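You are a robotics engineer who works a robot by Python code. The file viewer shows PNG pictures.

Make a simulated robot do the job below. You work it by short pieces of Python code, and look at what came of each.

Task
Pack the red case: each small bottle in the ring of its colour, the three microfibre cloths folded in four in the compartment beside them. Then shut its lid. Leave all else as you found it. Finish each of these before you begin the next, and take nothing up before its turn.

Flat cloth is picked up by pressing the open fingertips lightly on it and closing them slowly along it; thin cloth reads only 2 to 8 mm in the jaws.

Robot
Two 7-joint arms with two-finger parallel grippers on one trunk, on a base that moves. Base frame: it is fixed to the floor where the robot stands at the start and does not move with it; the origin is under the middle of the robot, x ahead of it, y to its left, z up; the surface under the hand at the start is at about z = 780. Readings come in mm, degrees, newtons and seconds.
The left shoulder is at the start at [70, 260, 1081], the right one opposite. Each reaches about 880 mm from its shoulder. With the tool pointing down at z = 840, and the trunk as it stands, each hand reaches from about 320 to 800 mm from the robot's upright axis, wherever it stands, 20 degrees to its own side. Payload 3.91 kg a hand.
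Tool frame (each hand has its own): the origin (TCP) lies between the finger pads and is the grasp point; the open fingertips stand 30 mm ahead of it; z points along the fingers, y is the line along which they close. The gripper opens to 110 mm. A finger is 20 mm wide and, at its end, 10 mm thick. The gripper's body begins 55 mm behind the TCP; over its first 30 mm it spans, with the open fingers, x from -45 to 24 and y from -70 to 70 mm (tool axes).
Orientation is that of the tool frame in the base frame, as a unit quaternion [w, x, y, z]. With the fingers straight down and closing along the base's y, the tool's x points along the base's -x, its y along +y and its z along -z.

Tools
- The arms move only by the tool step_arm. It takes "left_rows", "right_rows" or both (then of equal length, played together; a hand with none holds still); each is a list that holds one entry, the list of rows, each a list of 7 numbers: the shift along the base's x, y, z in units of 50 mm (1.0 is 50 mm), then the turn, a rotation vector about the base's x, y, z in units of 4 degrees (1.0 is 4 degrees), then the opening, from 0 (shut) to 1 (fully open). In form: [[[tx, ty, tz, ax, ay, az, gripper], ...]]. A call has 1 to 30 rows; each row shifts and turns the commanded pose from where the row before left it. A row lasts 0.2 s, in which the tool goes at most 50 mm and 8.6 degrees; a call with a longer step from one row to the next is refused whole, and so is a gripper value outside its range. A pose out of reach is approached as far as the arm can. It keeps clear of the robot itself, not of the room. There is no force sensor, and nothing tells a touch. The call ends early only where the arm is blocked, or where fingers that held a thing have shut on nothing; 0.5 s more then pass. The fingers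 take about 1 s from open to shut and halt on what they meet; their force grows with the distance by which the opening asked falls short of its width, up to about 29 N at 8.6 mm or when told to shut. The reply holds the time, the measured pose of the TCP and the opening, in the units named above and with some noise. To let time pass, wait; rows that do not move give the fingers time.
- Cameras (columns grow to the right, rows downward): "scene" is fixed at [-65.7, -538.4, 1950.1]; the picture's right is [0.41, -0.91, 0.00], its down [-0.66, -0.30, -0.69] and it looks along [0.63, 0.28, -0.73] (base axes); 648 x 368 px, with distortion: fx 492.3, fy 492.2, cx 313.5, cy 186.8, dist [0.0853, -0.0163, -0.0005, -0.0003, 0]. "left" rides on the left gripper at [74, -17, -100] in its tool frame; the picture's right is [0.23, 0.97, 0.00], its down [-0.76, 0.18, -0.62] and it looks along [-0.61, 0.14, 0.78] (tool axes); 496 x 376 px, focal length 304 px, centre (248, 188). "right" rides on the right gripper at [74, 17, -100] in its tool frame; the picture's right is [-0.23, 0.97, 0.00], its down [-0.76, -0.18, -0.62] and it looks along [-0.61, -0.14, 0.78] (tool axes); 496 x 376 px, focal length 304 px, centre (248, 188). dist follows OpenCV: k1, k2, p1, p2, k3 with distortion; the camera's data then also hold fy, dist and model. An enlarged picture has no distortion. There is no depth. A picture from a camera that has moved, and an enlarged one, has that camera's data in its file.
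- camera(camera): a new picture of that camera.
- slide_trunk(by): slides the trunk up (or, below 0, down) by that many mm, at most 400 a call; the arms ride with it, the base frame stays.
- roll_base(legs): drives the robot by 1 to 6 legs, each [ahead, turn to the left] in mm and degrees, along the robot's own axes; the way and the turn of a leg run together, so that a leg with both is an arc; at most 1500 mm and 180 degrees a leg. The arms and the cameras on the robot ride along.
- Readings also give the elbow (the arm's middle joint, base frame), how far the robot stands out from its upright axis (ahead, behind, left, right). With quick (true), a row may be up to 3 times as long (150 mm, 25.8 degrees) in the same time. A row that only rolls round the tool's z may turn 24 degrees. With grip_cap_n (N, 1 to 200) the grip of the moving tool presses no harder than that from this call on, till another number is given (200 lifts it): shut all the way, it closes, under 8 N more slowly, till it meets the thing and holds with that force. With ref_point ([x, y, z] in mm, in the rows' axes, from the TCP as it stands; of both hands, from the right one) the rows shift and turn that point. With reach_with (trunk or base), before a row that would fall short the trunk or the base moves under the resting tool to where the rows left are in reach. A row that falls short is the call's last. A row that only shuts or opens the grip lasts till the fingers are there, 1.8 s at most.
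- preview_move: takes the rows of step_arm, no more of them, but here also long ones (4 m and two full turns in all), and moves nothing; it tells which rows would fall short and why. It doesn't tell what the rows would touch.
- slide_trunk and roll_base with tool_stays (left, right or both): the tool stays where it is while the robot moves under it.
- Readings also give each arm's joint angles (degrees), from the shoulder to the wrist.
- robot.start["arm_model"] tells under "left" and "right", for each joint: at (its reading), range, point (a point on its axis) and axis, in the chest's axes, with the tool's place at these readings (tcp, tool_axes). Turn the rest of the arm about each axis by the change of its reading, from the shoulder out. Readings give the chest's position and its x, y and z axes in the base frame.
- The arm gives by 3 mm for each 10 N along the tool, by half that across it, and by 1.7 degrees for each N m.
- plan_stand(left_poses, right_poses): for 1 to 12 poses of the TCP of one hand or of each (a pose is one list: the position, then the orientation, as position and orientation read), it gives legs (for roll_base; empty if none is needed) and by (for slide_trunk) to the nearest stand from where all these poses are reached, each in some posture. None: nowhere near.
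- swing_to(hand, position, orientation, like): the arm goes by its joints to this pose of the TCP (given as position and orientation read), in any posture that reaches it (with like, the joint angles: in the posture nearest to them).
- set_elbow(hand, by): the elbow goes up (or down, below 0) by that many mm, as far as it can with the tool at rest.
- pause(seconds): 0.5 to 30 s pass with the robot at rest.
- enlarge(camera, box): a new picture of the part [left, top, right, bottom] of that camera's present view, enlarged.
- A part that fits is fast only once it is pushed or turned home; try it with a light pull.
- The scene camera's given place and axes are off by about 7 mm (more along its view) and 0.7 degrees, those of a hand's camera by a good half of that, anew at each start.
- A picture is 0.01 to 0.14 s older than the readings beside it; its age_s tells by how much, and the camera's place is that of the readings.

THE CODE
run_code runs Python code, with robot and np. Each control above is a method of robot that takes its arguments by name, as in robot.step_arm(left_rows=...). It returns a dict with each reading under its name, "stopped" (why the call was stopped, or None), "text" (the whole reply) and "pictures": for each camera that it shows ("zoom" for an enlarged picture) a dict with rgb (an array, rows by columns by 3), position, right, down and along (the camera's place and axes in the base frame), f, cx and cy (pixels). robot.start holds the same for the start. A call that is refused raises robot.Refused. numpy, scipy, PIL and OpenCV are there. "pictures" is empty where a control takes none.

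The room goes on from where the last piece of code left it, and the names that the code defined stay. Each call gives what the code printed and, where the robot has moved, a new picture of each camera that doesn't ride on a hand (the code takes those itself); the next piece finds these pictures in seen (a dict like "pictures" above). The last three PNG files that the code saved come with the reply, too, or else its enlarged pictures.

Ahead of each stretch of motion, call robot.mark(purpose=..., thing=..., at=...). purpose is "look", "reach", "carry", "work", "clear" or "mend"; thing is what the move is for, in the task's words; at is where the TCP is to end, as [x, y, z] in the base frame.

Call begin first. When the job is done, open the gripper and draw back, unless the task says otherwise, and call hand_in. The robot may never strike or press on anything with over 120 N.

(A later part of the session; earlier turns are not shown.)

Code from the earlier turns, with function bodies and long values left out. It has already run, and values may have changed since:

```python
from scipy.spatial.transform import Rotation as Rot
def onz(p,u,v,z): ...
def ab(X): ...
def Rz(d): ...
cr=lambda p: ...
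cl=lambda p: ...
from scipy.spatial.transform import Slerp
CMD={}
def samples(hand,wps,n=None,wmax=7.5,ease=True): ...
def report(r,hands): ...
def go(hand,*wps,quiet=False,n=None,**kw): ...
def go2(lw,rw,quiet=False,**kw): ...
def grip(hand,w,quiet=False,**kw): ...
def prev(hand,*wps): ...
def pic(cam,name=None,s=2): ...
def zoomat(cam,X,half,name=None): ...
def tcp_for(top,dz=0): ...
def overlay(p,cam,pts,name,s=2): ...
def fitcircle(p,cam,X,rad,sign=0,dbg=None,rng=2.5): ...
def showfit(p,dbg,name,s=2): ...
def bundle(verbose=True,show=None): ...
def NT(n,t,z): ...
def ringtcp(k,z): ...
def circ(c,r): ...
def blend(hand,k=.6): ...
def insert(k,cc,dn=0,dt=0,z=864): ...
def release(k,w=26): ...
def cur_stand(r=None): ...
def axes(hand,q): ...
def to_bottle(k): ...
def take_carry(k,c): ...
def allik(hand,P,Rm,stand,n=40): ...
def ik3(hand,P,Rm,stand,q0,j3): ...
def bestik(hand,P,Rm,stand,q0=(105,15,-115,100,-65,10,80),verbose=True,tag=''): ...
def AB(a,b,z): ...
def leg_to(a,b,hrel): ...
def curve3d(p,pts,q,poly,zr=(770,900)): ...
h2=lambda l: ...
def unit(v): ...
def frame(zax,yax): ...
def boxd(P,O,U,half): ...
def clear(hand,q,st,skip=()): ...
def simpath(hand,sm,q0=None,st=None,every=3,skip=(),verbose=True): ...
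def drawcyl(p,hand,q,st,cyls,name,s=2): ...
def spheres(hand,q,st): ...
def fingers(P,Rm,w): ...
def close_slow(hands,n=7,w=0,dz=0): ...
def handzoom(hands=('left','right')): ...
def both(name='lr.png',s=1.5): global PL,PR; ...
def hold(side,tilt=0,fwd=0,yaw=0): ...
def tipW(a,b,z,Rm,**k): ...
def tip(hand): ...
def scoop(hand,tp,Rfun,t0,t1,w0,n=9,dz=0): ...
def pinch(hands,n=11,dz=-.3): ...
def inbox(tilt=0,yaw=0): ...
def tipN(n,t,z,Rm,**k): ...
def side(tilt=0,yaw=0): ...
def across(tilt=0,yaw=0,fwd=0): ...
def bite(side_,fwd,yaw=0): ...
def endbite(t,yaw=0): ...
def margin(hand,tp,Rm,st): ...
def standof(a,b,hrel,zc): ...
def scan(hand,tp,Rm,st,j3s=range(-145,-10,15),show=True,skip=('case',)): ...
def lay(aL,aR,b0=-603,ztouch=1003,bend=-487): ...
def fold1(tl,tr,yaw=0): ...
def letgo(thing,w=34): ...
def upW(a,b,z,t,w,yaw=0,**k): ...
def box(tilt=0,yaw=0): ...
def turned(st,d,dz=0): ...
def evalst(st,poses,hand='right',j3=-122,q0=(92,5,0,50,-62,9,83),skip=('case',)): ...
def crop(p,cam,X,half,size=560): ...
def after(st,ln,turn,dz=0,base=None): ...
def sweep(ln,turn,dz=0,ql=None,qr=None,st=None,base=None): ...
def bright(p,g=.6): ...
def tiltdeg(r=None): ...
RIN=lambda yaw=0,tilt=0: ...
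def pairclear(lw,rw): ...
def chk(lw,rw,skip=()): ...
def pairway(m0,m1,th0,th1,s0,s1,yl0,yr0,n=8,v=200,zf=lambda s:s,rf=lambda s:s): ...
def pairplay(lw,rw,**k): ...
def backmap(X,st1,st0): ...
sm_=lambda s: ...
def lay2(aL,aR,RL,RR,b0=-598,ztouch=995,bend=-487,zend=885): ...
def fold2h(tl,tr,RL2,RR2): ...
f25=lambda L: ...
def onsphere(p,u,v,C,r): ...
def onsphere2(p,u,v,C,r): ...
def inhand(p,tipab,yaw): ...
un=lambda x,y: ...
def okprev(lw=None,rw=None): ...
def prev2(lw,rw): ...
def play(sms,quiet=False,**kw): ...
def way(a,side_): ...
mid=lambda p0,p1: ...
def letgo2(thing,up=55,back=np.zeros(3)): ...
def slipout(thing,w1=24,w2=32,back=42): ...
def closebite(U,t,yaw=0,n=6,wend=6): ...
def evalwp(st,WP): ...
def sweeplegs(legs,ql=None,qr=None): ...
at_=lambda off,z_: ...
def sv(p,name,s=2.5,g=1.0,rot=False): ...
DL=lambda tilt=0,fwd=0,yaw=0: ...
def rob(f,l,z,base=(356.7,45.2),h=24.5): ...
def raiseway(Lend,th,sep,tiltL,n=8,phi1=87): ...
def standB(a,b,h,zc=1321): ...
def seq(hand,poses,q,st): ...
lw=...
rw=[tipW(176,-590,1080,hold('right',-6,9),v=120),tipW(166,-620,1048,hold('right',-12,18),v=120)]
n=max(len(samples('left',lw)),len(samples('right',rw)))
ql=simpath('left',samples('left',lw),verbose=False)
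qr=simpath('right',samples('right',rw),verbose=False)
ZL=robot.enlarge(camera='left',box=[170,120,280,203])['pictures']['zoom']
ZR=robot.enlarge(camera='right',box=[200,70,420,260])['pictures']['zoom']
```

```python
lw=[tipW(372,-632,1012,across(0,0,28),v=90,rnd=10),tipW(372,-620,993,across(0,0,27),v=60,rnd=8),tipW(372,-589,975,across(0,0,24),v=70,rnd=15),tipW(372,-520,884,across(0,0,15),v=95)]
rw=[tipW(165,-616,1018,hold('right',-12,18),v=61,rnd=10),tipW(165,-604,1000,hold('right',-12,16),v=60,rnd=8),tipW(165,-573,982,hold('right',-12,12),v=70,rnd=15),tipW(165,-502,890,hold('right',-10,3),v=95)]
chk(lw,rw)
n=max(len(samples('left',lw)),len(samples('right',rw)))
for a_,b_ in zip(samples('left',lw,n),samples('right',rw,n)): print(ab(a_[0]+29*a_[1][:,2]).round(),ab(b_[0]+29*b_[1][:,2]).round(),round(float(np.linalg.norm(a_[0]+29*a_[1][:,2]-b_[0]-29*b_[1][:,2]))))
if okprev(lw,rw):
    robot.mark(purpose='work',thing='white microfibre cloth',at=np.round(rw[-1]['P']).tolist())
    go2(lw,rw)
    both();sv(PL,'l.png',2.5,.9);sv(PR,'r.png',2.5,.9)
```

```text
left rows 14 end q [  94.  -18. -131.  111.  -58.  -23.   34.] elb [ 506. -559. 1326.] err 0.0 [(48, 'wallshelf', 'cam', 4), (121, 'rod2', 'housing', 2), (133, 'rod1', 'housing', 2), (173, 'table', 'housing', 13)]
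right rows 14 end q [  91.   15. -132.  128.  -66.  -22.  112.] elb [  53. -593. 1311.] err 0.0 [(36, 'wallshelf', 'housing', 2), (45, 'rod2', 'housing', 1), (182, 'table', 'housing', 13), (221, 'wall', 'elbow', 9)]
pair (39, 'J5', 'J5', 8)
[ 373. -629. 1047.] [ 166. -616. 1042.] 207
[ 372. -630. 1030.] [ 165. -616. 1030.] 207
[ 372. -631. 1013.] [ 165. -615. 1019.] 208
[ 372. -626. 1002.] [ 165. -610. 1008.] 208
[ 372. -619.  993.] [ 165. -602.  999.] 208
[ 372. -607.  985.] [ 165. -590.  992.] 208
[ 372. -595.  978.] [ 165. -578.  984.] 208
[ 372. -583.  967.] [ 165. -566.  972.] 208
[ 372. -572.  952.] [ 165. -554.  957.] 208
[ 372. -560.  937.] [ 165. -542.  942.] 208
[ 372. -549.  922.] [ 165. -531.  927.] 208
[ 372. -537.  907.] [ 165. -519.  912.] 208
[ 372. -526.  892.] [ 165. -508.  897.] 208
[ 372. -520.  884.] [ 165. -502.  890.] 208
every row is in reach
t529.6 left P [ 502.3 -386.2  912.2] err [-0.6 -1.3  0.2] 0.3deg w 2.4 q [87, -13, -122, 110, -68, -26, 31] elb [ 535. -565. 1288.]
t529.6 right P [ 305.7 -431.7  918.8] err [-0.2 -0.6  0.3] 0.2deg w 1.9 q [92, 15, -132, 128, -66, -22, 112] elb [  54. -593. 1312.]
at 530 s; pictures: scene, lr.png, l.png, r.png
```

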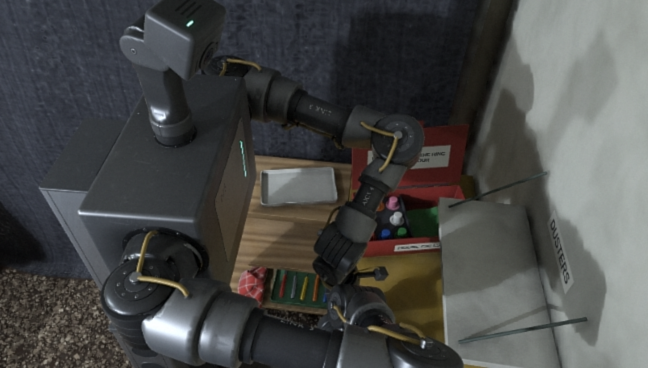

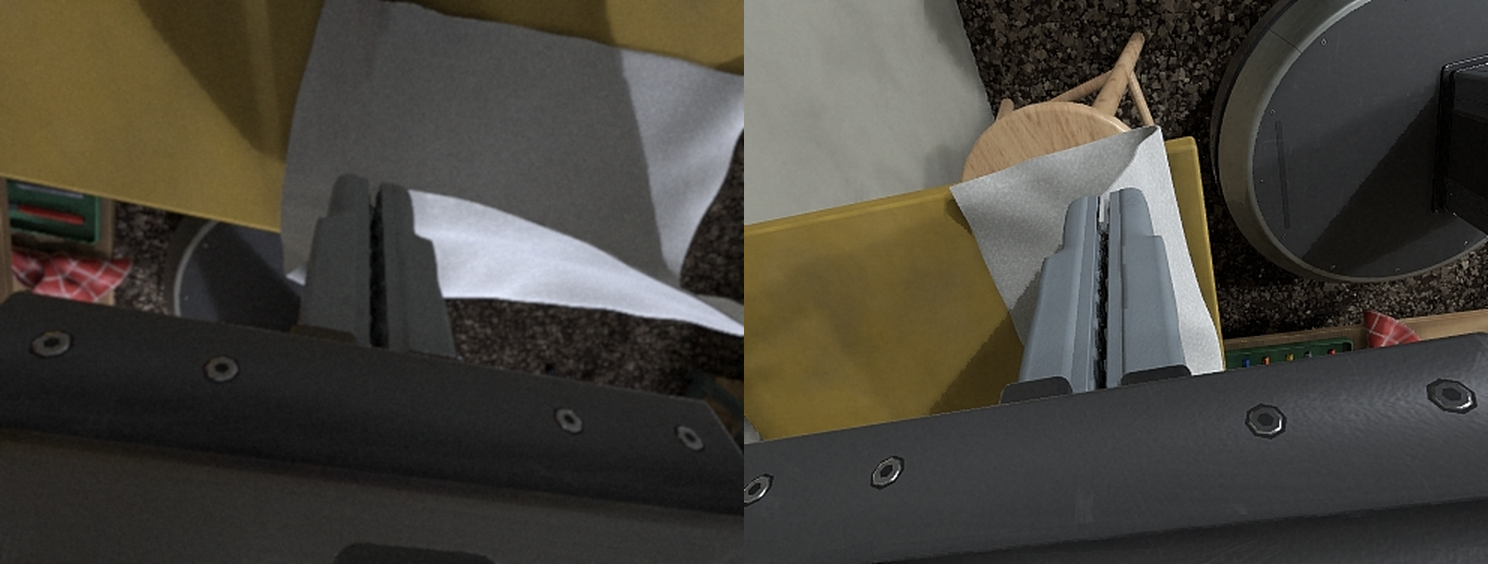

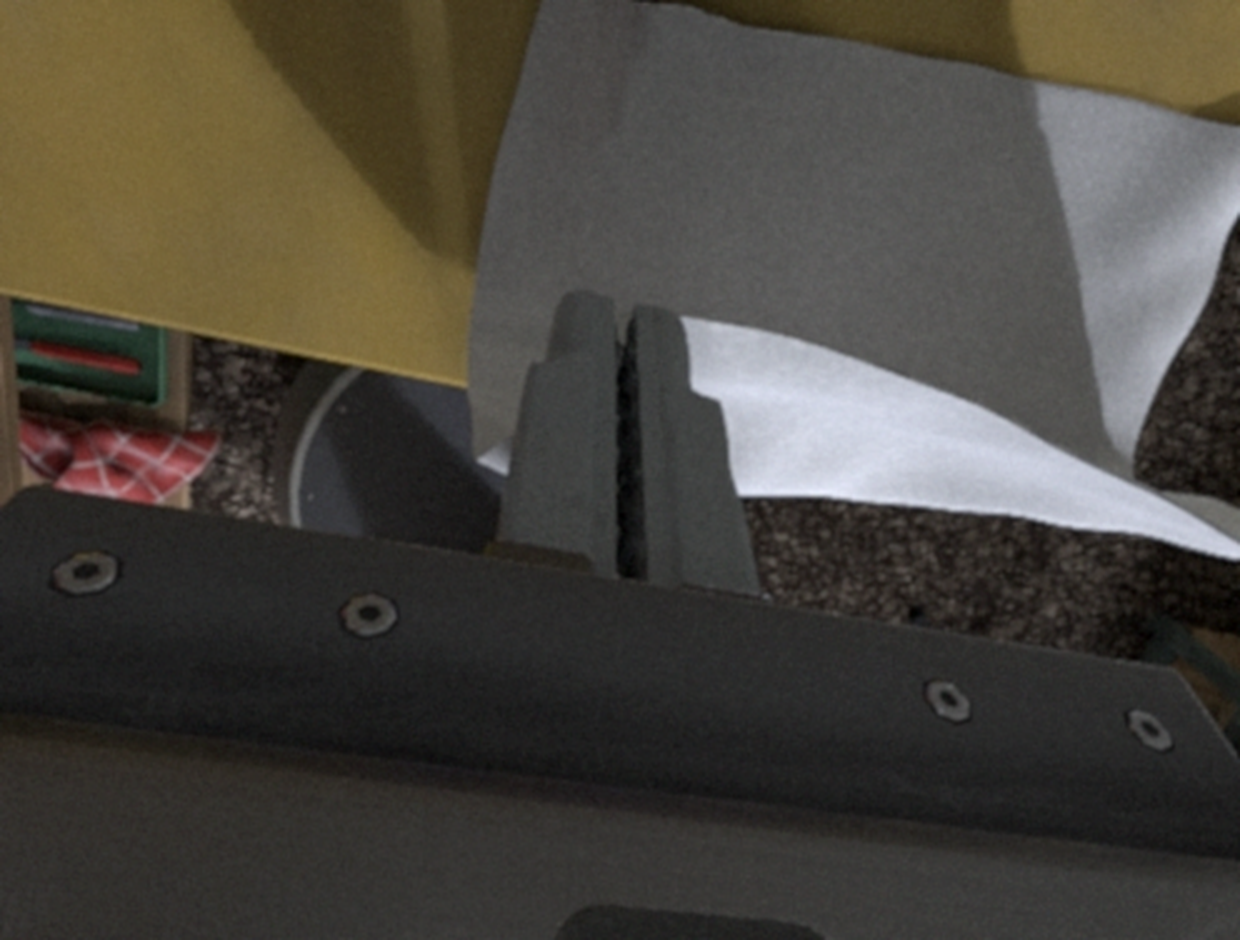

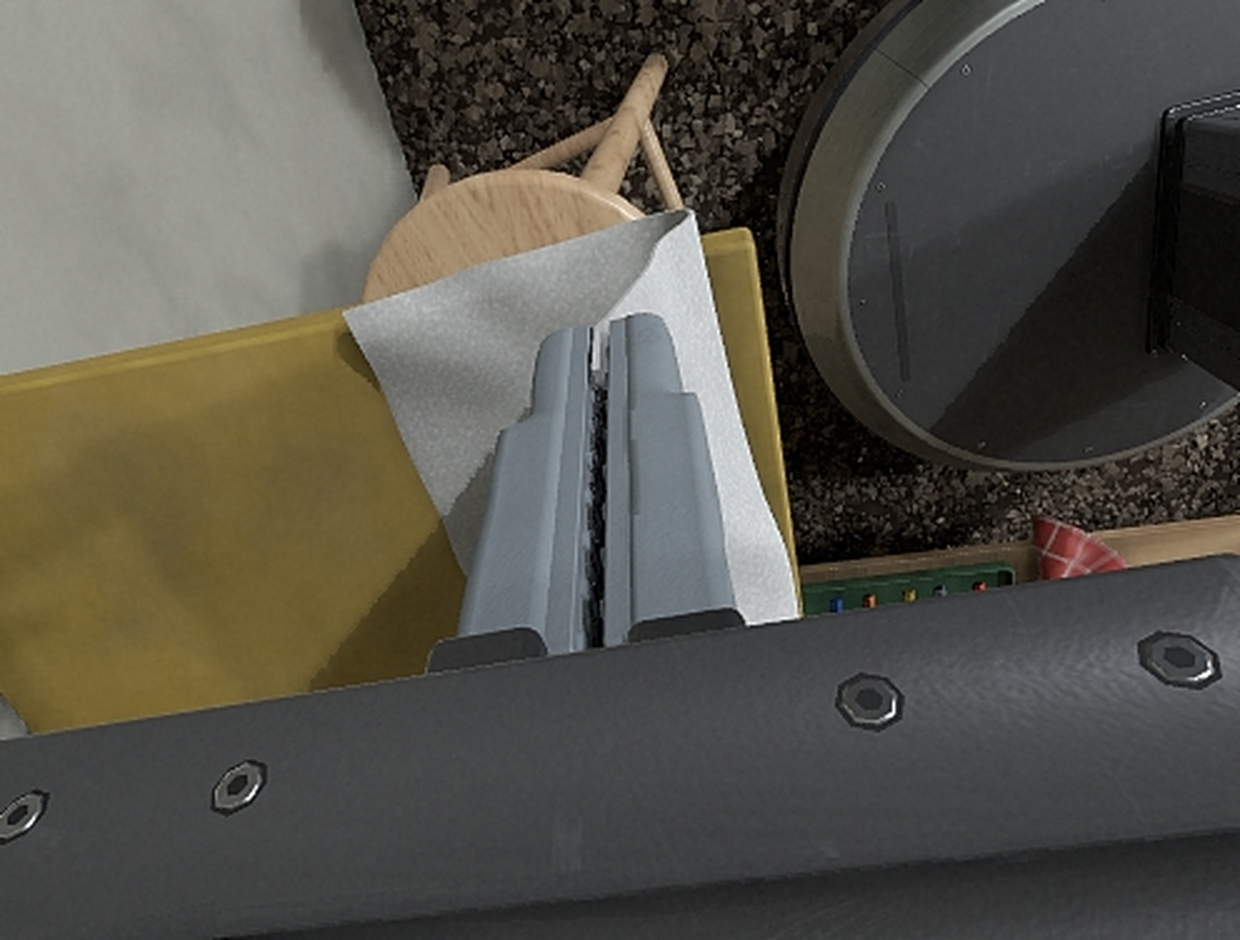

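```python
print('left edge',[ab(onz(cl(PL),x/2.5,y/2.5,783)).round(1).tolist() for x,y in [(542,2),(520,70),(495,160),(478,260)]])
print('hem L',[ab(onz(cl(PL),x/2.5,y/2.5,783)).round(1).tolist() for x,y in [(640,2),(690,6),(740,24),(860,42),(1030,78),(1130,97),(1235,126)]])
for z_ in (783,790): print('hem R',[ab(onz(cr(PR),x/2.5,y/2.5,z_)).round(1).tolist() for x,y in [(343,311),(380,385),(420,470),(462,565)]],'right edge',[ab(onz(cr(PR),x/2.5,y/2.5,z_)).round(1).tolist() for x,y in [(420,285),(500,258),(600,232),(690,210)]])
print('table edge',[ab(onz(cr(PR),x/2.5,y/2.5,781)).round(1).tolist() for x,y in [(100,362),(330,312),(745,230)]])
```

```text
left edge [[400.5, -588.2, 783.0], [403.4, -570.2, 783.0], [406.4, -544.8, 783.0], [406.7, -514.7, 783.0]]
hem L [[373.7, -594.8, 783.0], [359.7, -597.3, 783.0], [344.5, -596.4, 783.0], [308.7, -600.4, 783.0], [254.6, -603.8, 783.0], [221.4, -606.5, 783.0], [183.9, -607.0, 783.0]]
hem R [[167.8, -608.7, 783.0], [195.9, -606.1, 783.0], [231.6, -603.8, 783.0], [276.7, -602.0, 783.0]] right edge [[164.6, -579.1, 783.0], [161.4, -550.0, 783.0], [160.0, -516.3, 783.0], [159.1, -487.6, 783.0]]
hem R [[166.3, -604.9, 790.0], [193.6, -602.4, 790.0], [228.3, -600.2, 790.0], [272.1, -598.4, 790.0]] right edge [[163.2, -576.2, 790.0], [160.1, -547.9, 790.0], [158.7, -515.2, 790.0], [157.9, -487.3, 790.0]]
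table edge [[168.5, -708.6, 781.0], [167.7, -614.5, 781.0], [168.8, -472.1, 781.0]]
at 530 s; pictures: none, as the robot has not moved
```

```python
RL2=across(0,4,8);RR2=hold('right',-8,15,4)
l0=tip('left');r0=tip('right');tl=(383,-580,788.5);tr=(175.5,-592.5,790)
mid=lambda p0,p1:(p0[0]+.8*(p1[0]-p0[0]),p0[1]+.58*(p1[1]-p0[1]),p0[2]+.40*(p1[2]-p0[2]))
lw=[tipW(*mid(l0,tl),RL2,v=80,rnd=40),tipW(*tl,RL2,v=72)];rw=[tipW(*mid(r0,tr),RR2,v=100,rnd=40),tipW(*tr,RR2,v=80)];chk(lw,rw)
if okprev(lw,rw):
    robot.mark(purpose='work',thing='white microfibre cloth',at=np.round(rw[-1]['P']).tolist())
    go2(lw,rw);both();sv(PL,'l.png',2.5,.8);sv(PR,'r.png',2.5,.9)
```

```text
left rows 9 end q [  77.   -9. -128.   84.  -54.  -17.    7.] elb [ 566. -561. 1223.] err 0.0 [(65, 'wallshelf', 'J5', 8), (84, 'table', 'housing', 8), (99, 'rod1', 'fore', 8)]
right rows 9 end q [  80.   16. -135.  105.  -52.  -36.   85.] elb [  44. -582. 1237.] err 0.0 [(67, 'wallshelf', 'J5', 8), (70, 'table', 'housing', 8), (80, 'rod2', 'fore', 8)]
pair (43, 'J5', 'J5', 0)
every row is in reach
t531.9 left P [ 530.9 -444.7  817.1] err [-0.4 -2.1 -0.1] 0.3deg w 2.4 q [76, -7, -124, 84, -57, -19, 4] elb [ 574. -559. 1213.]
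t531.9 right P [ 337.9 -510.8  819.1] err [-0.6 -1.5  1.3] 0.1deg w 1.9 q [74, 21, -123, 104, -61, -40, 80] elb [  13. -566. 1206.]
at 532 s; pictures: scene, lr.png, l.png, r.png
```

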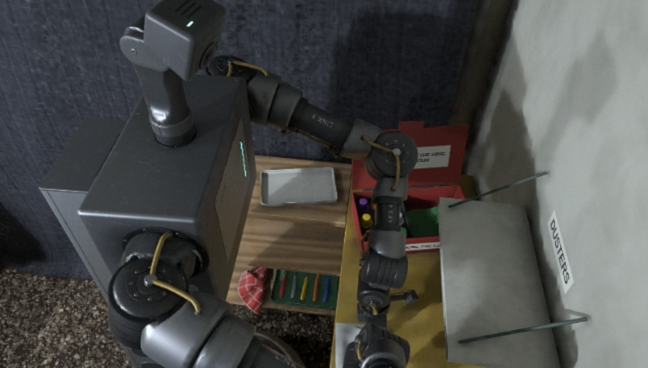

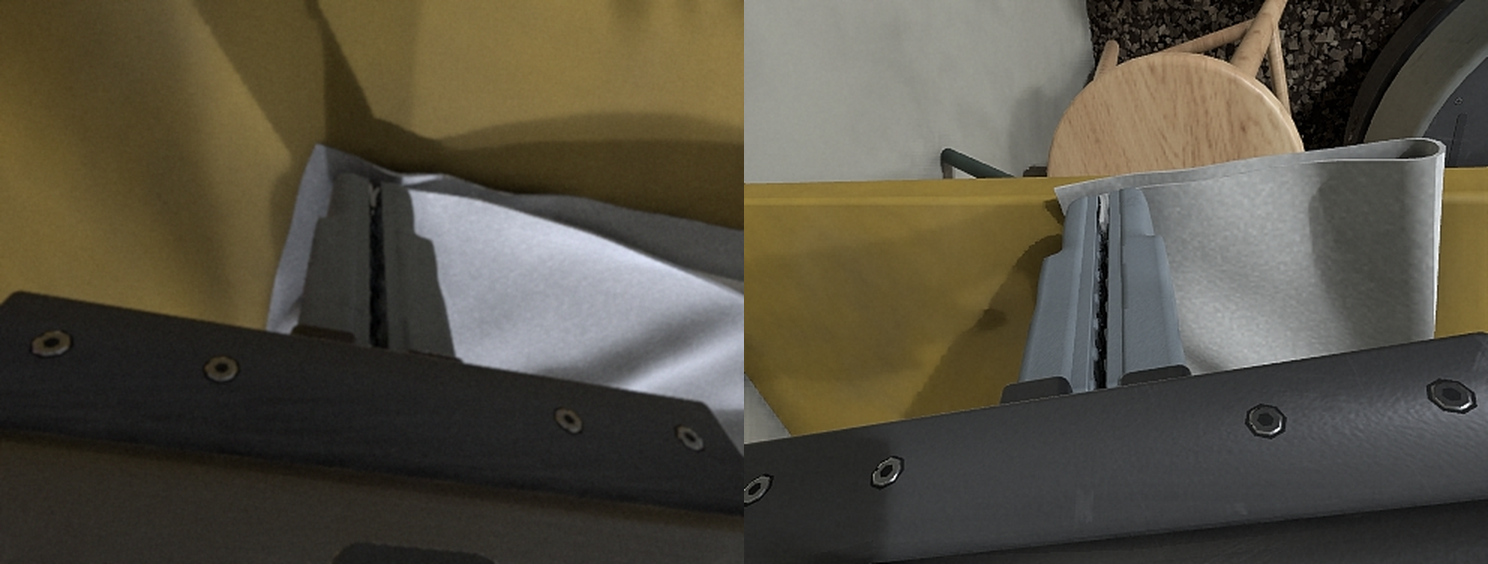

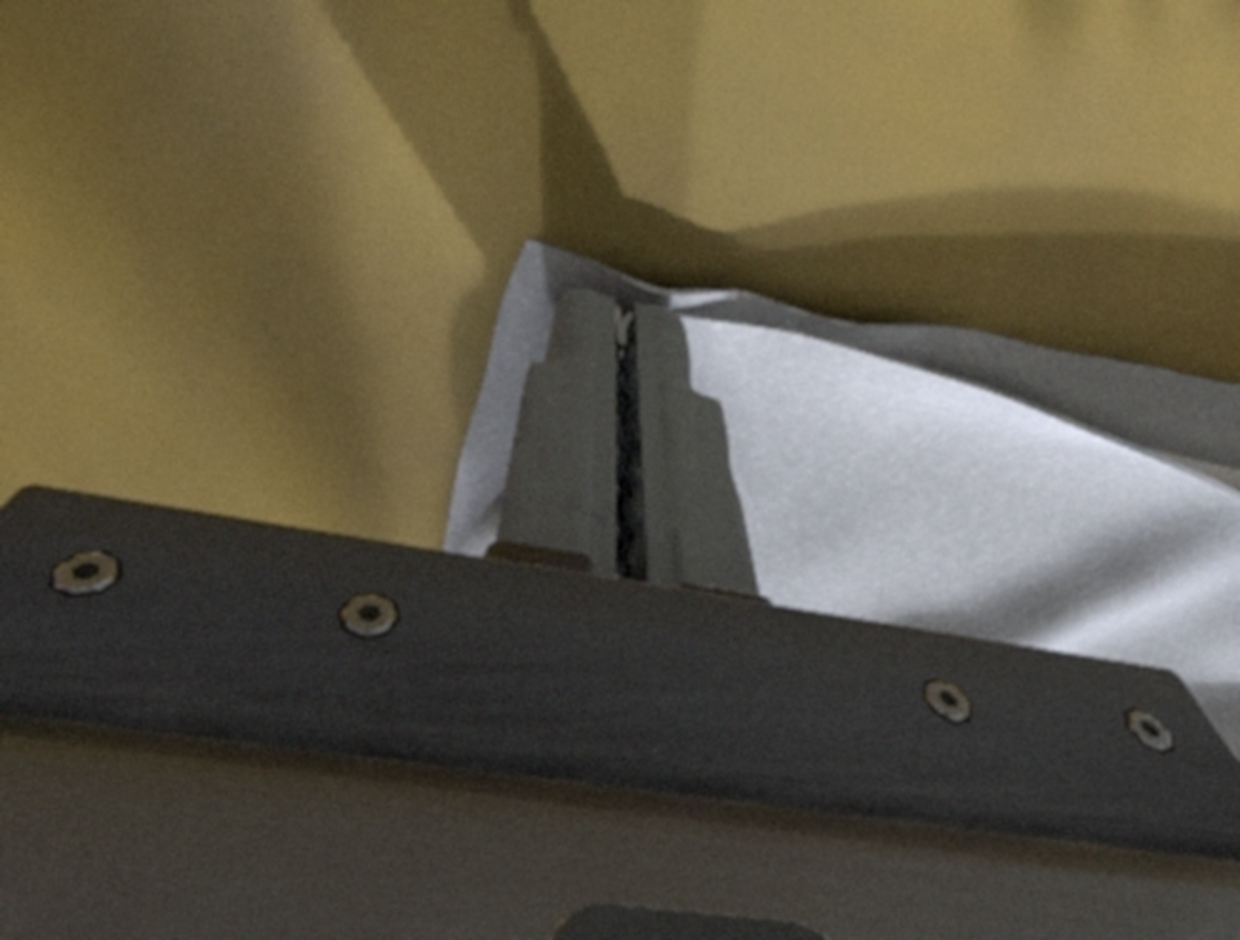

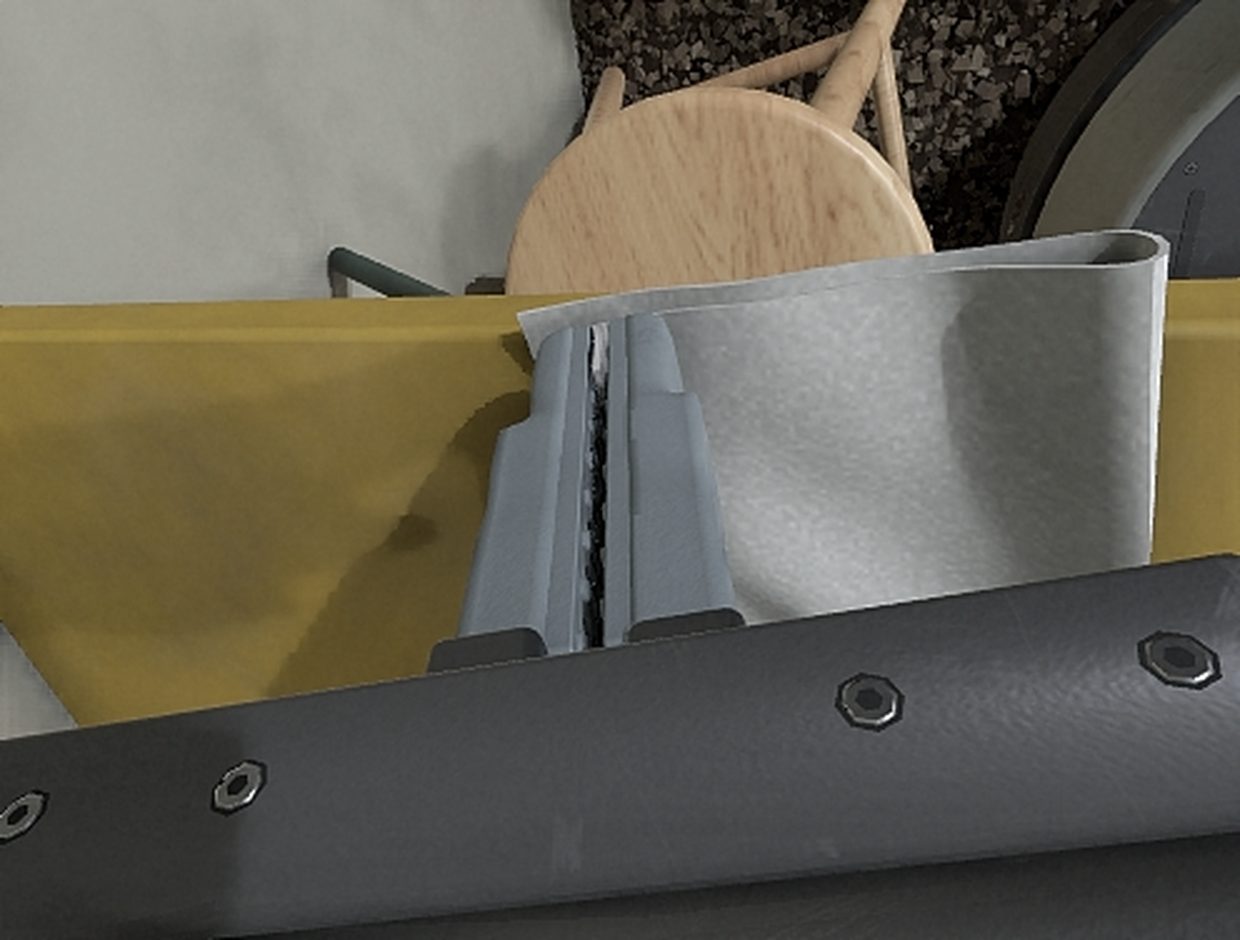

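```python
letgo2('white microfibre cloth');both();sv(PL,'l.png',2.5,.8);sv(PR,'r.png',2.5,.9)
```

```text
t534.6 left P [ 530.8 -444.7  876.4] err [-0.5 -2.1  0.2] 0.1deg w 40.9 q [82, -6, -119, 92, -63, -17, 10] elb [ 582. -571. 1254.]
t534.6 right P [ 337.8 -510.5  877.3] err [-0.7 -1.2  0.5] 0.0deg w 40.2 q [80, 22, -121, 114, -70, -36, 89] elb [   8. -575. 1246.]
at 535 s; pictures: scene, lr.png, l.png, r.png
```

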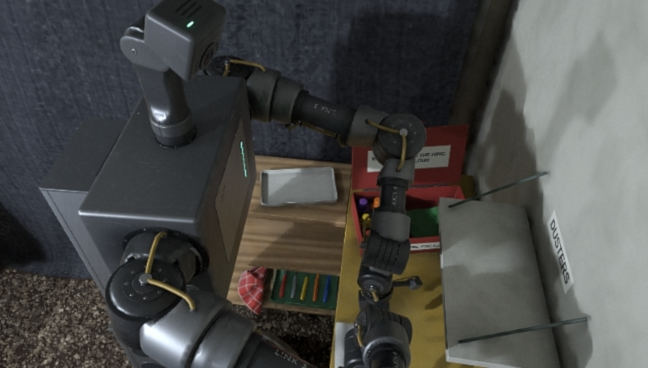

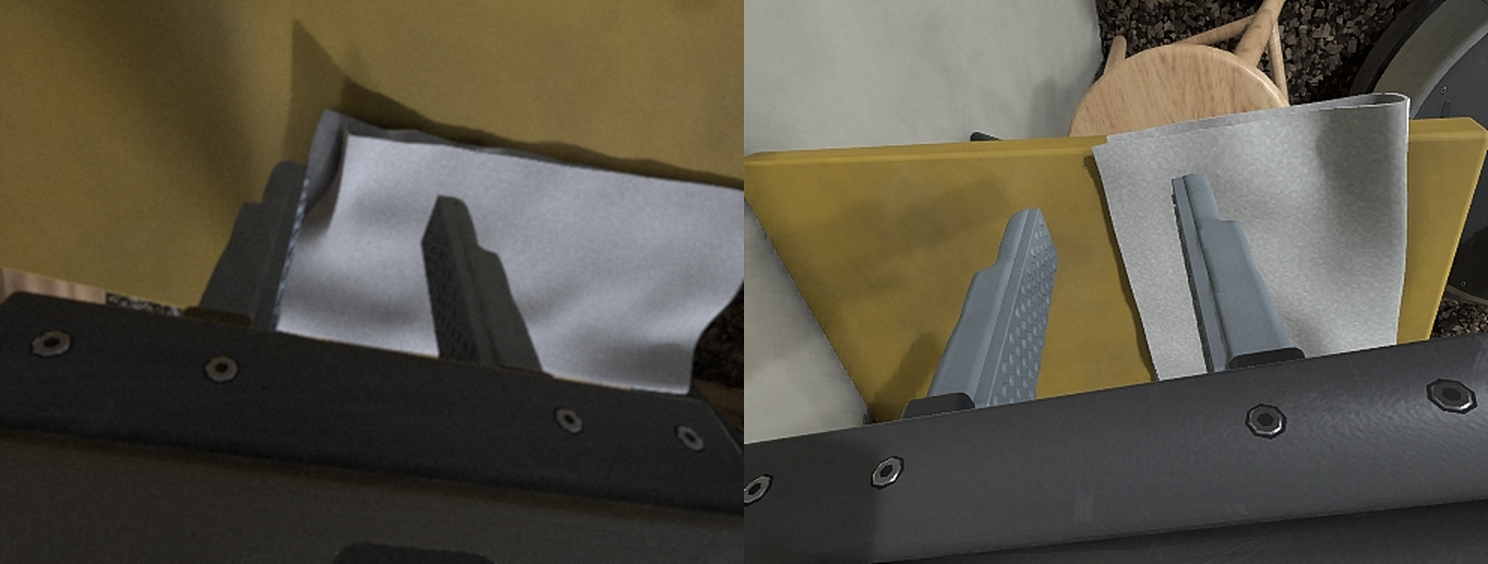

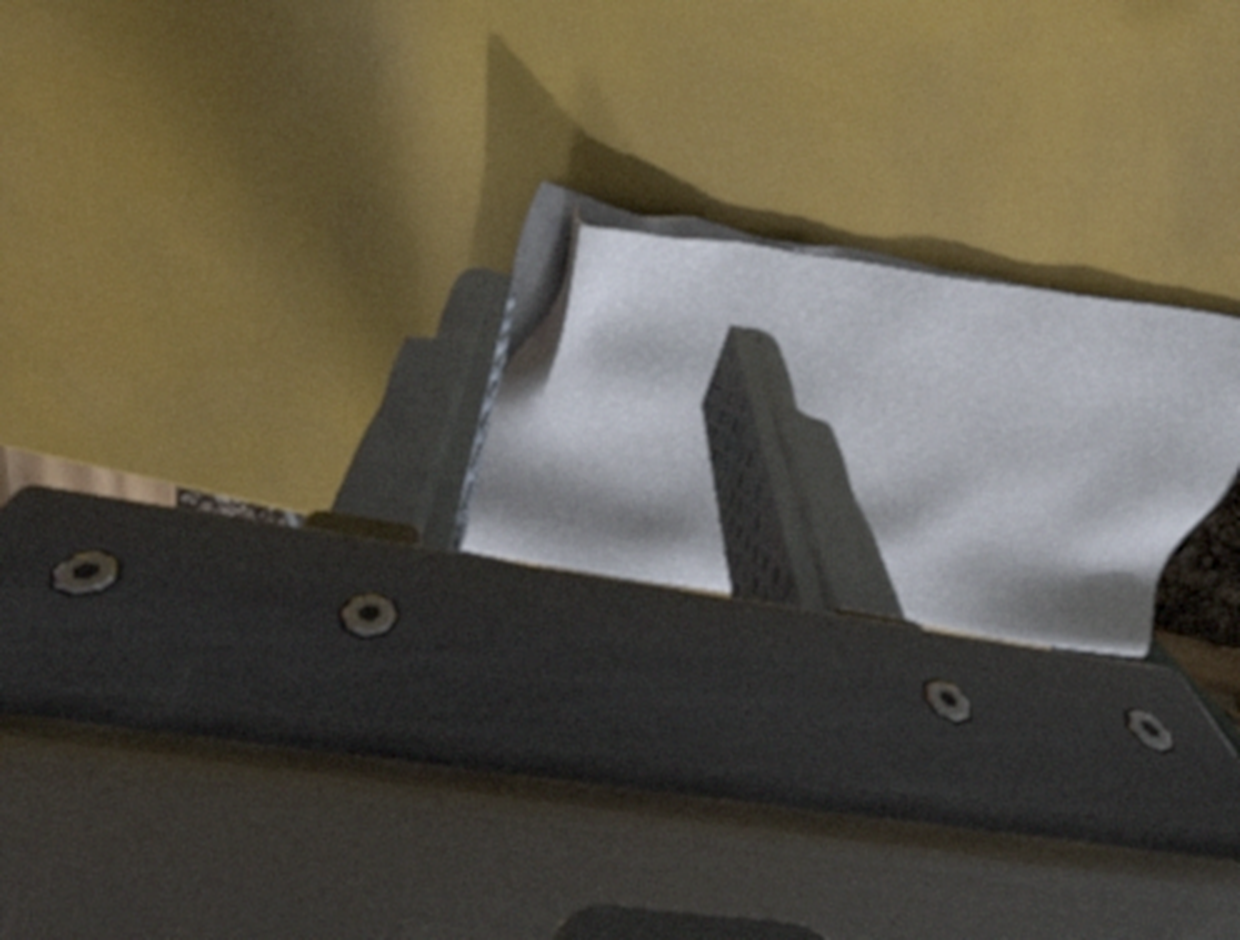

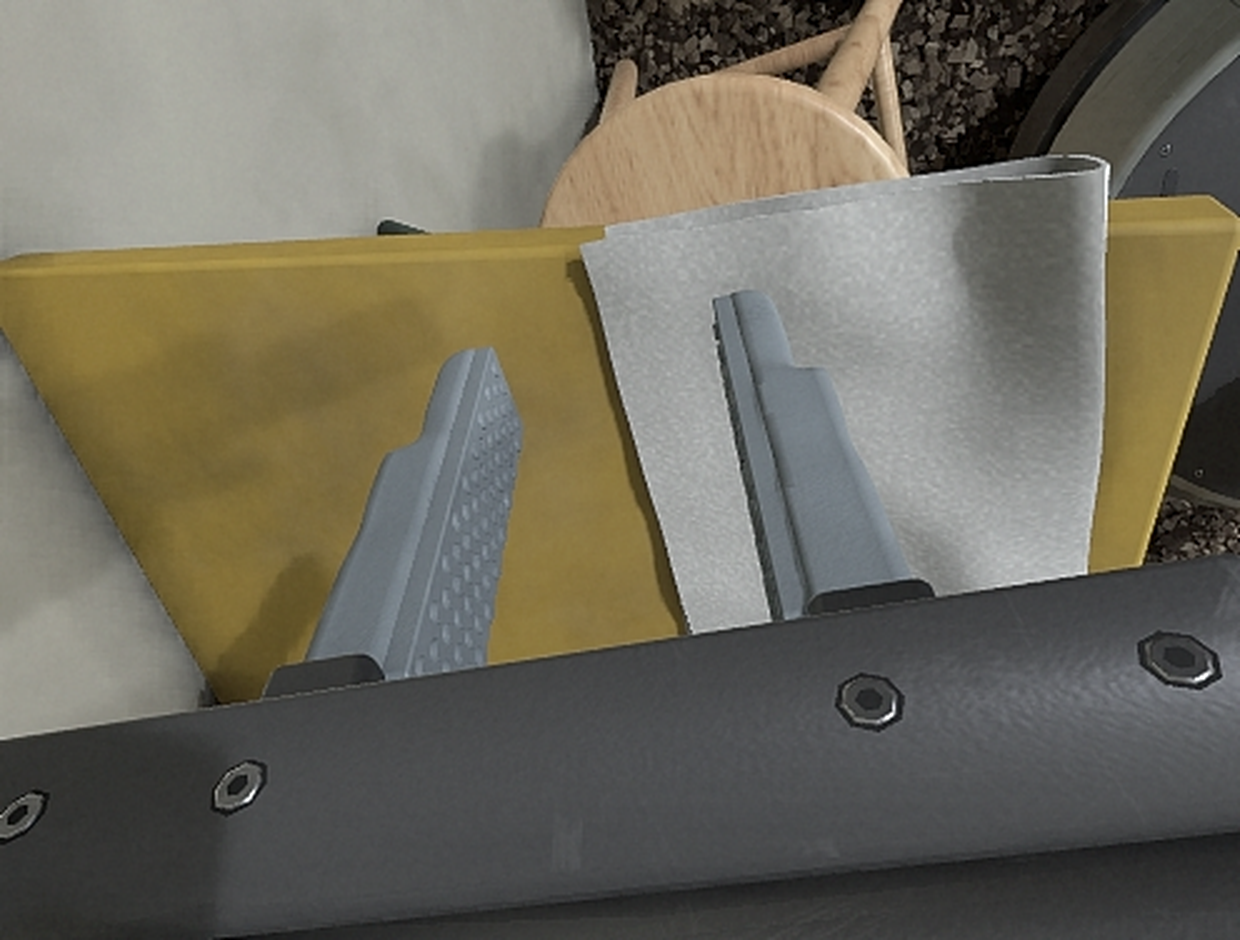

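```python
ZL=robot.enlarge(camera='left',box=[140,55,370,229])['pictures']['zoom'];sv(ZL,'l.png',2.5,.75)
print('left end',[ab(onz(cl(PL),x/2.5,y/2.5,784)).round(1).tolist() for x,y in [(545,182),(515,265),(580,222),(560,340),(510,350),(465,550)]])
print('fold',[ab(onz(cl(PL),x/2.5,y/2.5,787)).round(1).tolist() for x,y in [(465,550),(720,592),(930,632),(1145,655)]])
print('right end',[ab(onz(cr(PR),x/2.5,y/2.5,784)).round(1).tolist() for x,y in [(581,245),(607,226),(800,197),(1090,156),(1108,175),(1090,570),(690,630)]])
```

```text
left end [[401.8, -596.1, 784.0], [404.2, -573.2, 784.0], [390.5, -589.1, 784.0], [387.0, -556.0, 784.0], [399.9, -549.0, 784.0], [398.1, -475.7, 784.0]]
fold [[398.1, -478.0, 787.0], [310.6, -484.2, 787.0], [230.0, -487.4, 787.0], [144.9, -499.1, 787.0]]
right end [[170.1, -621.1, 784.0], [165.5, -613.1, 784.0], [161.3, -564.1, 784.0], [156.6, -504.3, 784.0], [160.7, -500.2, 784.0], [267.6, -485.0, 784.0], [307.6, -602.5, 784.0]]
at 535 s; pictures: l.png
```

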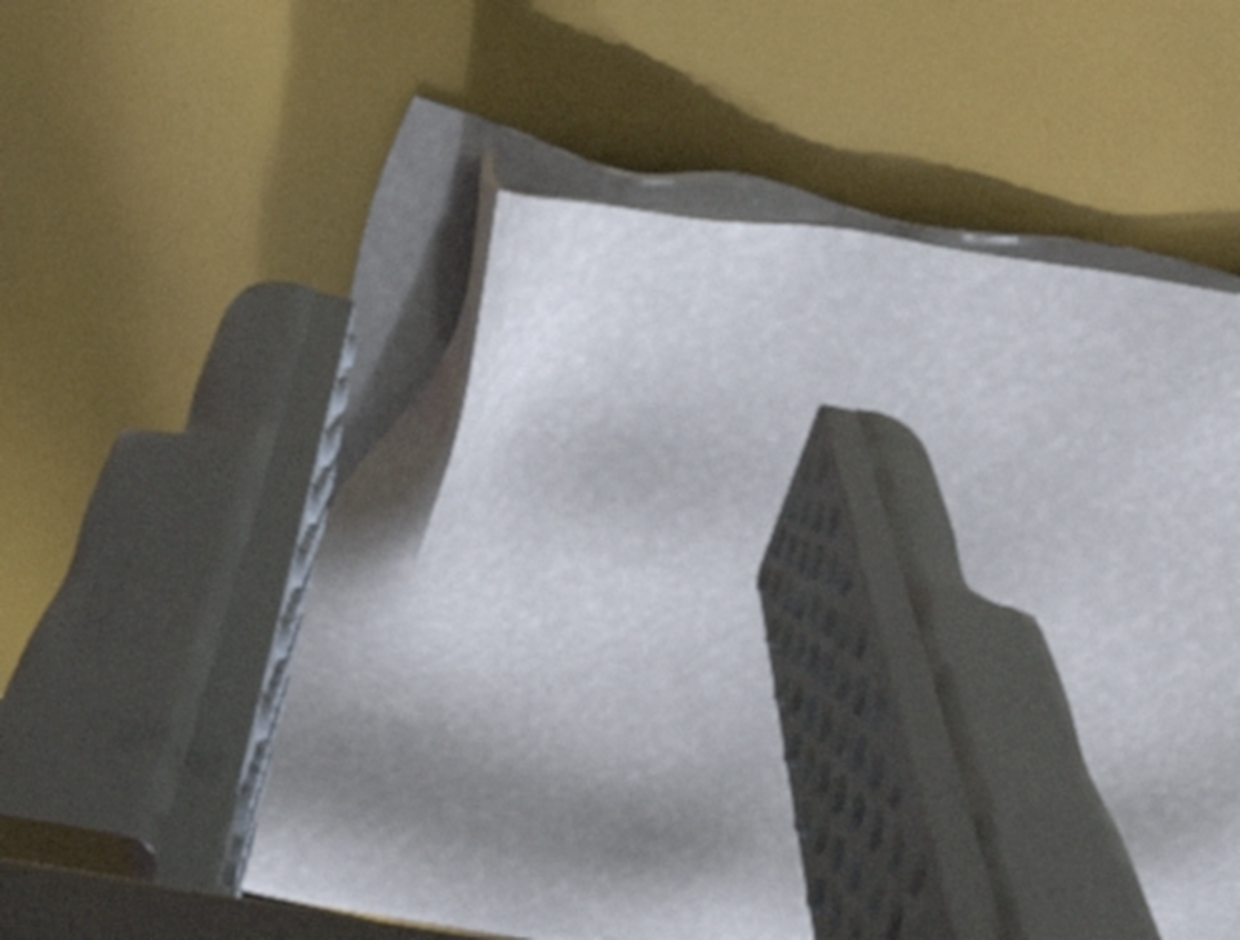

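```python
lw=[tipW(465,-520,935,Rz(-42)@hold('left',0,5),v=200,rnd=40),tipW(505,-465,1015,hold('left'),w=36,v=120)]
rw=[tipW(262,-556,862,Rz(44)@hold('right',0,5),w=38,v=150,rnd=40),tipW(391,-539,815,across(0,4),v=120)]
chk(lw,rw);print(okprev(lw,rw))
ql=simpath('left',samples('left',lw),verbose=False);qr=simpath('right',samples('right',rw),verbose=False)
seq('right',[(391,-539,781,across(0,4)),(375,-540,818,across(0,4)),(338,-543,852,across(4,4)),(287,-547,860,across(10,4)),(238,-551,838,across(20,4)),(208,-553,815,endbite(34,4)),(191,-554,799,endbite(48,4))],qr,cur_stand())
```

```text
left rows 13 end q [ 100.   13. -106.  140.  -74.   -4.  123.] elb [ 702. -570. 1379.] err 0.0 [(73, 'wallshelf', 'J5', 0), (109, 'rod1', 'cam', 4), (150, 'table', 'housing', 0), (169, 'case', 'housing', 3)]
right rows 14 end q [  79.   -7. -123.   91.  -59.  -11.    5.] elb [ 197. -579. 1234.] err 0.0 [(64, 'wallshelf', 'J5', 6), (73, 'rod2', 'J5', 5), (116, 'table', 'housing', 13)]
pair (31, 'housing', 'J5', 13)
every row is in reach
True
   (391, -539, 781) [  75.   -8. -125.   85.  -56.  -12.    2.] e 0.0 [ 201. -571. 1210.] [(72, 'wallshelf', 'J5'), (82, 'table', 'housing')]
   (375, -540, 818) [  80.   -4. -123.   93.  -58.  -12.    5.] e 0.0 [ 182. -583. 1239.] [(71, 'wallshelf', 'J5'), (97, 'rod2', 'fore')]
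   (338, -543, 852) [  84.    5. -122.  105.  -56.  -14.    5.] e 0.0 [ 122. -594. 1265.] [(69, 'wallshelf', 'J5'), (92, 'rod2', 'fore')]
   (287, -547, 860) [  84.   18. -122.  112.  -49.  -17.   -4.] e 0.0 [  36. -587. 1270.] [(60, 'wallshelf', 'J5'), (68, 'rod2', 'J5')]
   (238, -551, 838) [  80.   33. -124.  111.  -36.  -14.  -24.] e 0.0 [ -58. -549. 1246.] [(70, 'wallshelf', 'J5'), (83, 'rod2', 'J5')]
   (208, -553, 815) [  73.   44. -124.  104.  -20.   -1.  -42.] e 0.0 [-118. -500. 1218.] [(90, 'table', 'housing'), (135, 'wallshelf', 'J6')]
   (191, -554, 799) [  65.   47. -122.   93.   -9.   18.  -50.] e 0.0 [-138. -469. 1189.] [(81, 'table', 'housing'), (197, 'wallshelf', 'J6')]
at 535 s; pictures: scene
```

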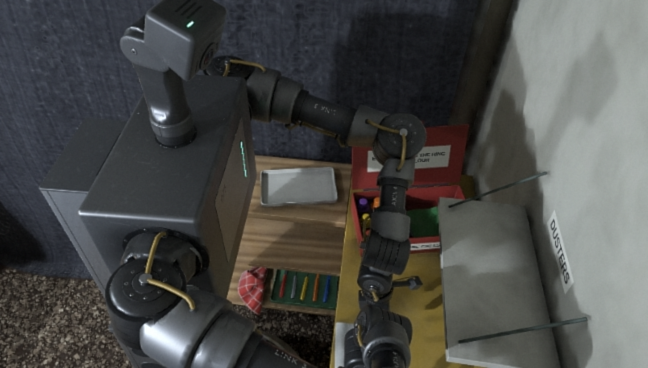

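```python
lw=[tipW(470,-525,935,Rz(-42)@hold('left',0,5),v=200,rnd=40),tipW(520,-480,1015,hold('left'),w=36,v=120)]
chk(lw,rw)
if okprev(lw,rw):
    robot.mark(purpose='reach',thing='white microfibre cloth',at=AB(391,-539,810).round().tolist())
    go2(lw,rw);both();sv(PR,'r.png',2.5,.9)
```

```text
left rows 13 end q [ 100.   17. -107.  139.  -74.   -4.  118.] elb [ 727. -565. 1378.] err 0.0 [(72, 'wallshelf', 'J5', 0), (106, 'rod1', 'cam', 4), (150, 'table', 'housing', 0), (167, 'case', 'housing', 3)]
right rows 14 end q [  79.   -7. -123.   91.  -59.  -11.    5.] elb [ 197. -579. 1234.] err 0.0 [(64, 'wallshelf', 'J5', 6), (73, 'rod2', 'J5', 5), (116, 'table', 'housing', 13)]
pair (42, 'housing', 'J5', 13)
every row is in reach
t537.8 left P [ 634.9 -313.3 1044.7] err [-0.6 -1.9  0.7] 0.1deg w 37.9 q [104, 15, -112, 138, -68, -4, 117] elb [ 719. -563. 1401.]
t537.8 right P [ 527.9 -406.1  844.4] err [-0.8 -1.3  0.4] 0.2deg w 37.2 q [79, -6, -123, 91, -58, -11, 5] elb [ 196. -579. 1236.]
at 538 s; pictures: scene, lr.png, r.png
```

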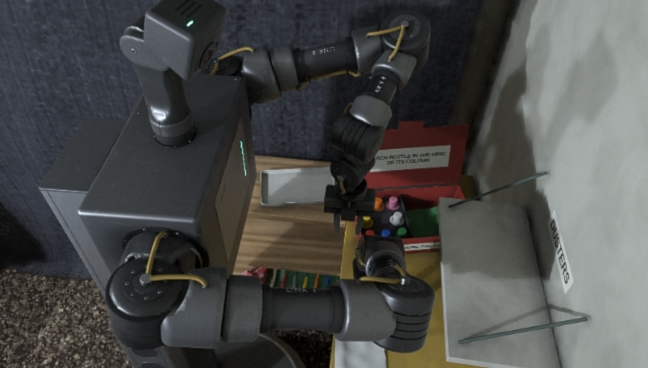

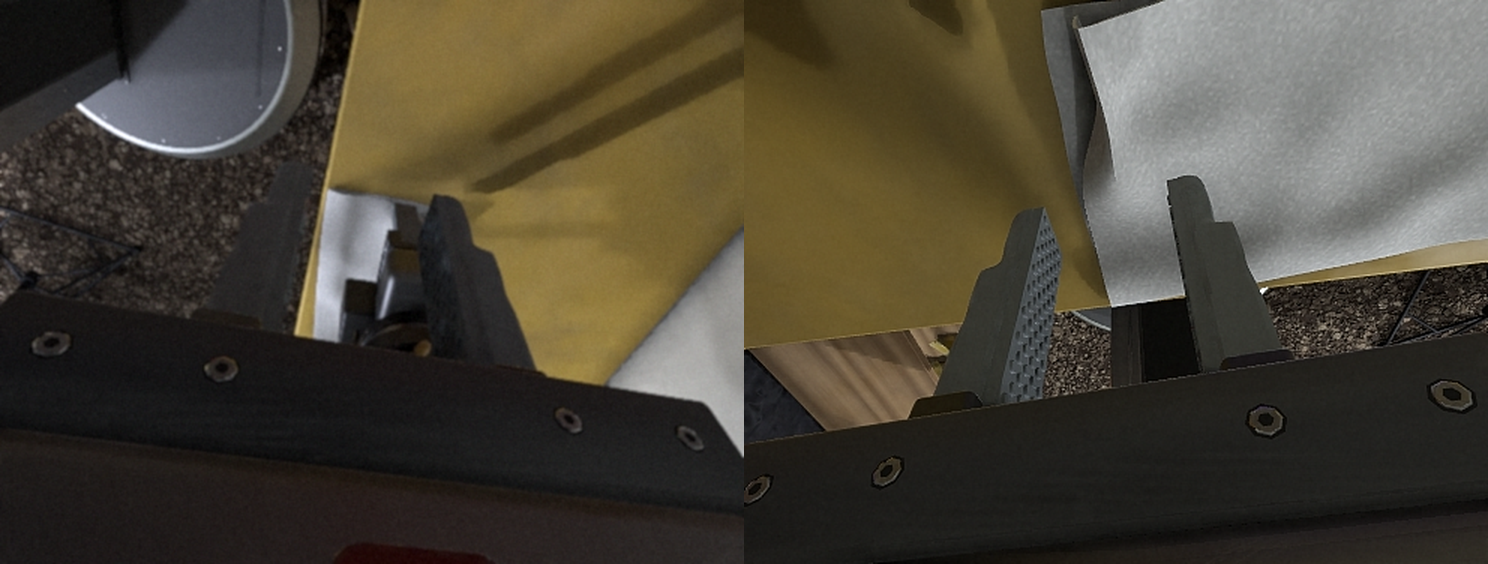

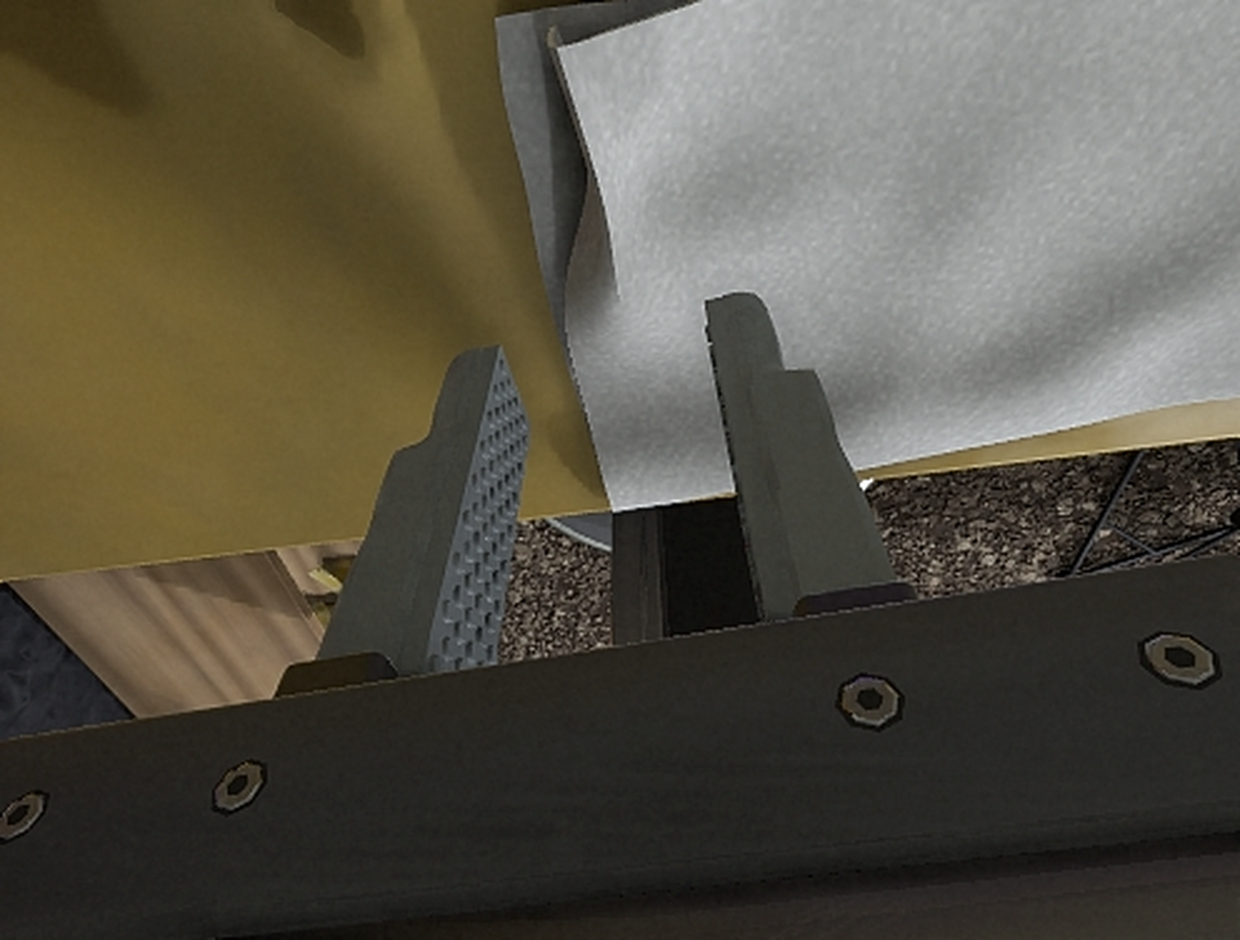

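```python
E=[ab(onz(cr(PR),x/2.5,y/2.5,782.5)).round(1) for x,y in [(496,17),(504,100),(525,190),(545,280),(565,350),(590,430),(612,510)]];print(np.array(E).tolist())
for z_ in (785,790): print('top edge',[ab(onz(cr(PR),x/2.5,y/2.5,z_)).round(1).tolist() for x,y in [(551,30),(585,180),(570,270),(565,330),(575,385)]])
print('ridge',[ab(onz(cr(PR),x/2.5,y/2.5,795)).round(1).tolist() for x,y in [(558,47),(600,190),(620,295)]])
```

```text
[[402.6, -596.2, 782.5], [404.7, -582.5, 782.5], [404.8, -565.2, 782.5], [405.1, -545.3, 782.5], [404.3, -527.2, 782.5], [402.8, -503.4, 782.5], [401.8, -475.5, 782.5]]
top edge [[393.0, -592.9, 785.0], [392.0, -566.0, 785.0], [398.8, -547.7, 785.0], [402.8, -533.7, 785.0], [403.5, -518.8, 785.0]]
top edge [[392.5, -593.6, 790.0], [391.5, -567.6, 790.0], [398.1, -549.9, 790.0], [402.0, -536.3, 790.0], [402.6, -521.9, 790.0]]
ridge [[391.3, -591.6, 795.0], [388.5, -566.8, 795.0], [388.2, -545.0, 795.0]]
at 538 s; pictures: none, as the robot has not moved
```

```python
blend('right',.8)
ac=404.7+3.5-18.5
robot.mark(purpose='reach',thing='white microfibre cloth',at=AB(ac,-535,810).round().tolist())
go('right',tipW(ac,-535,789,across(0,1),v=70),tipW(ac,-535,781.2,across(0,1),v=25))
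pinch(['right'],n=5,dz=0);both();z=robot.enlarge(camera='right',box=[130,0,400,205])['pictures']['zoom'];sv(z,'a.png',2.5,.8)
```

```text
t539.1 right P [ 526.3 -401.3  811.9] err [-0.   0.1  1.7] 0.2deg w 37.4 q [75, -7, -124, 86, -56, -13, 5] elb [ 198. -570. 1209.]
t546.4 right P [ 526.1 -401.8  811.9] err [-0.2 -0.4  1.7] 0.1deg w 7.3 q [75, -7, -124, 86, -56, -13, 5] elb [ 198. -571. 1209.]
at 546 s; pictures: scene, lr.png, a.png
```

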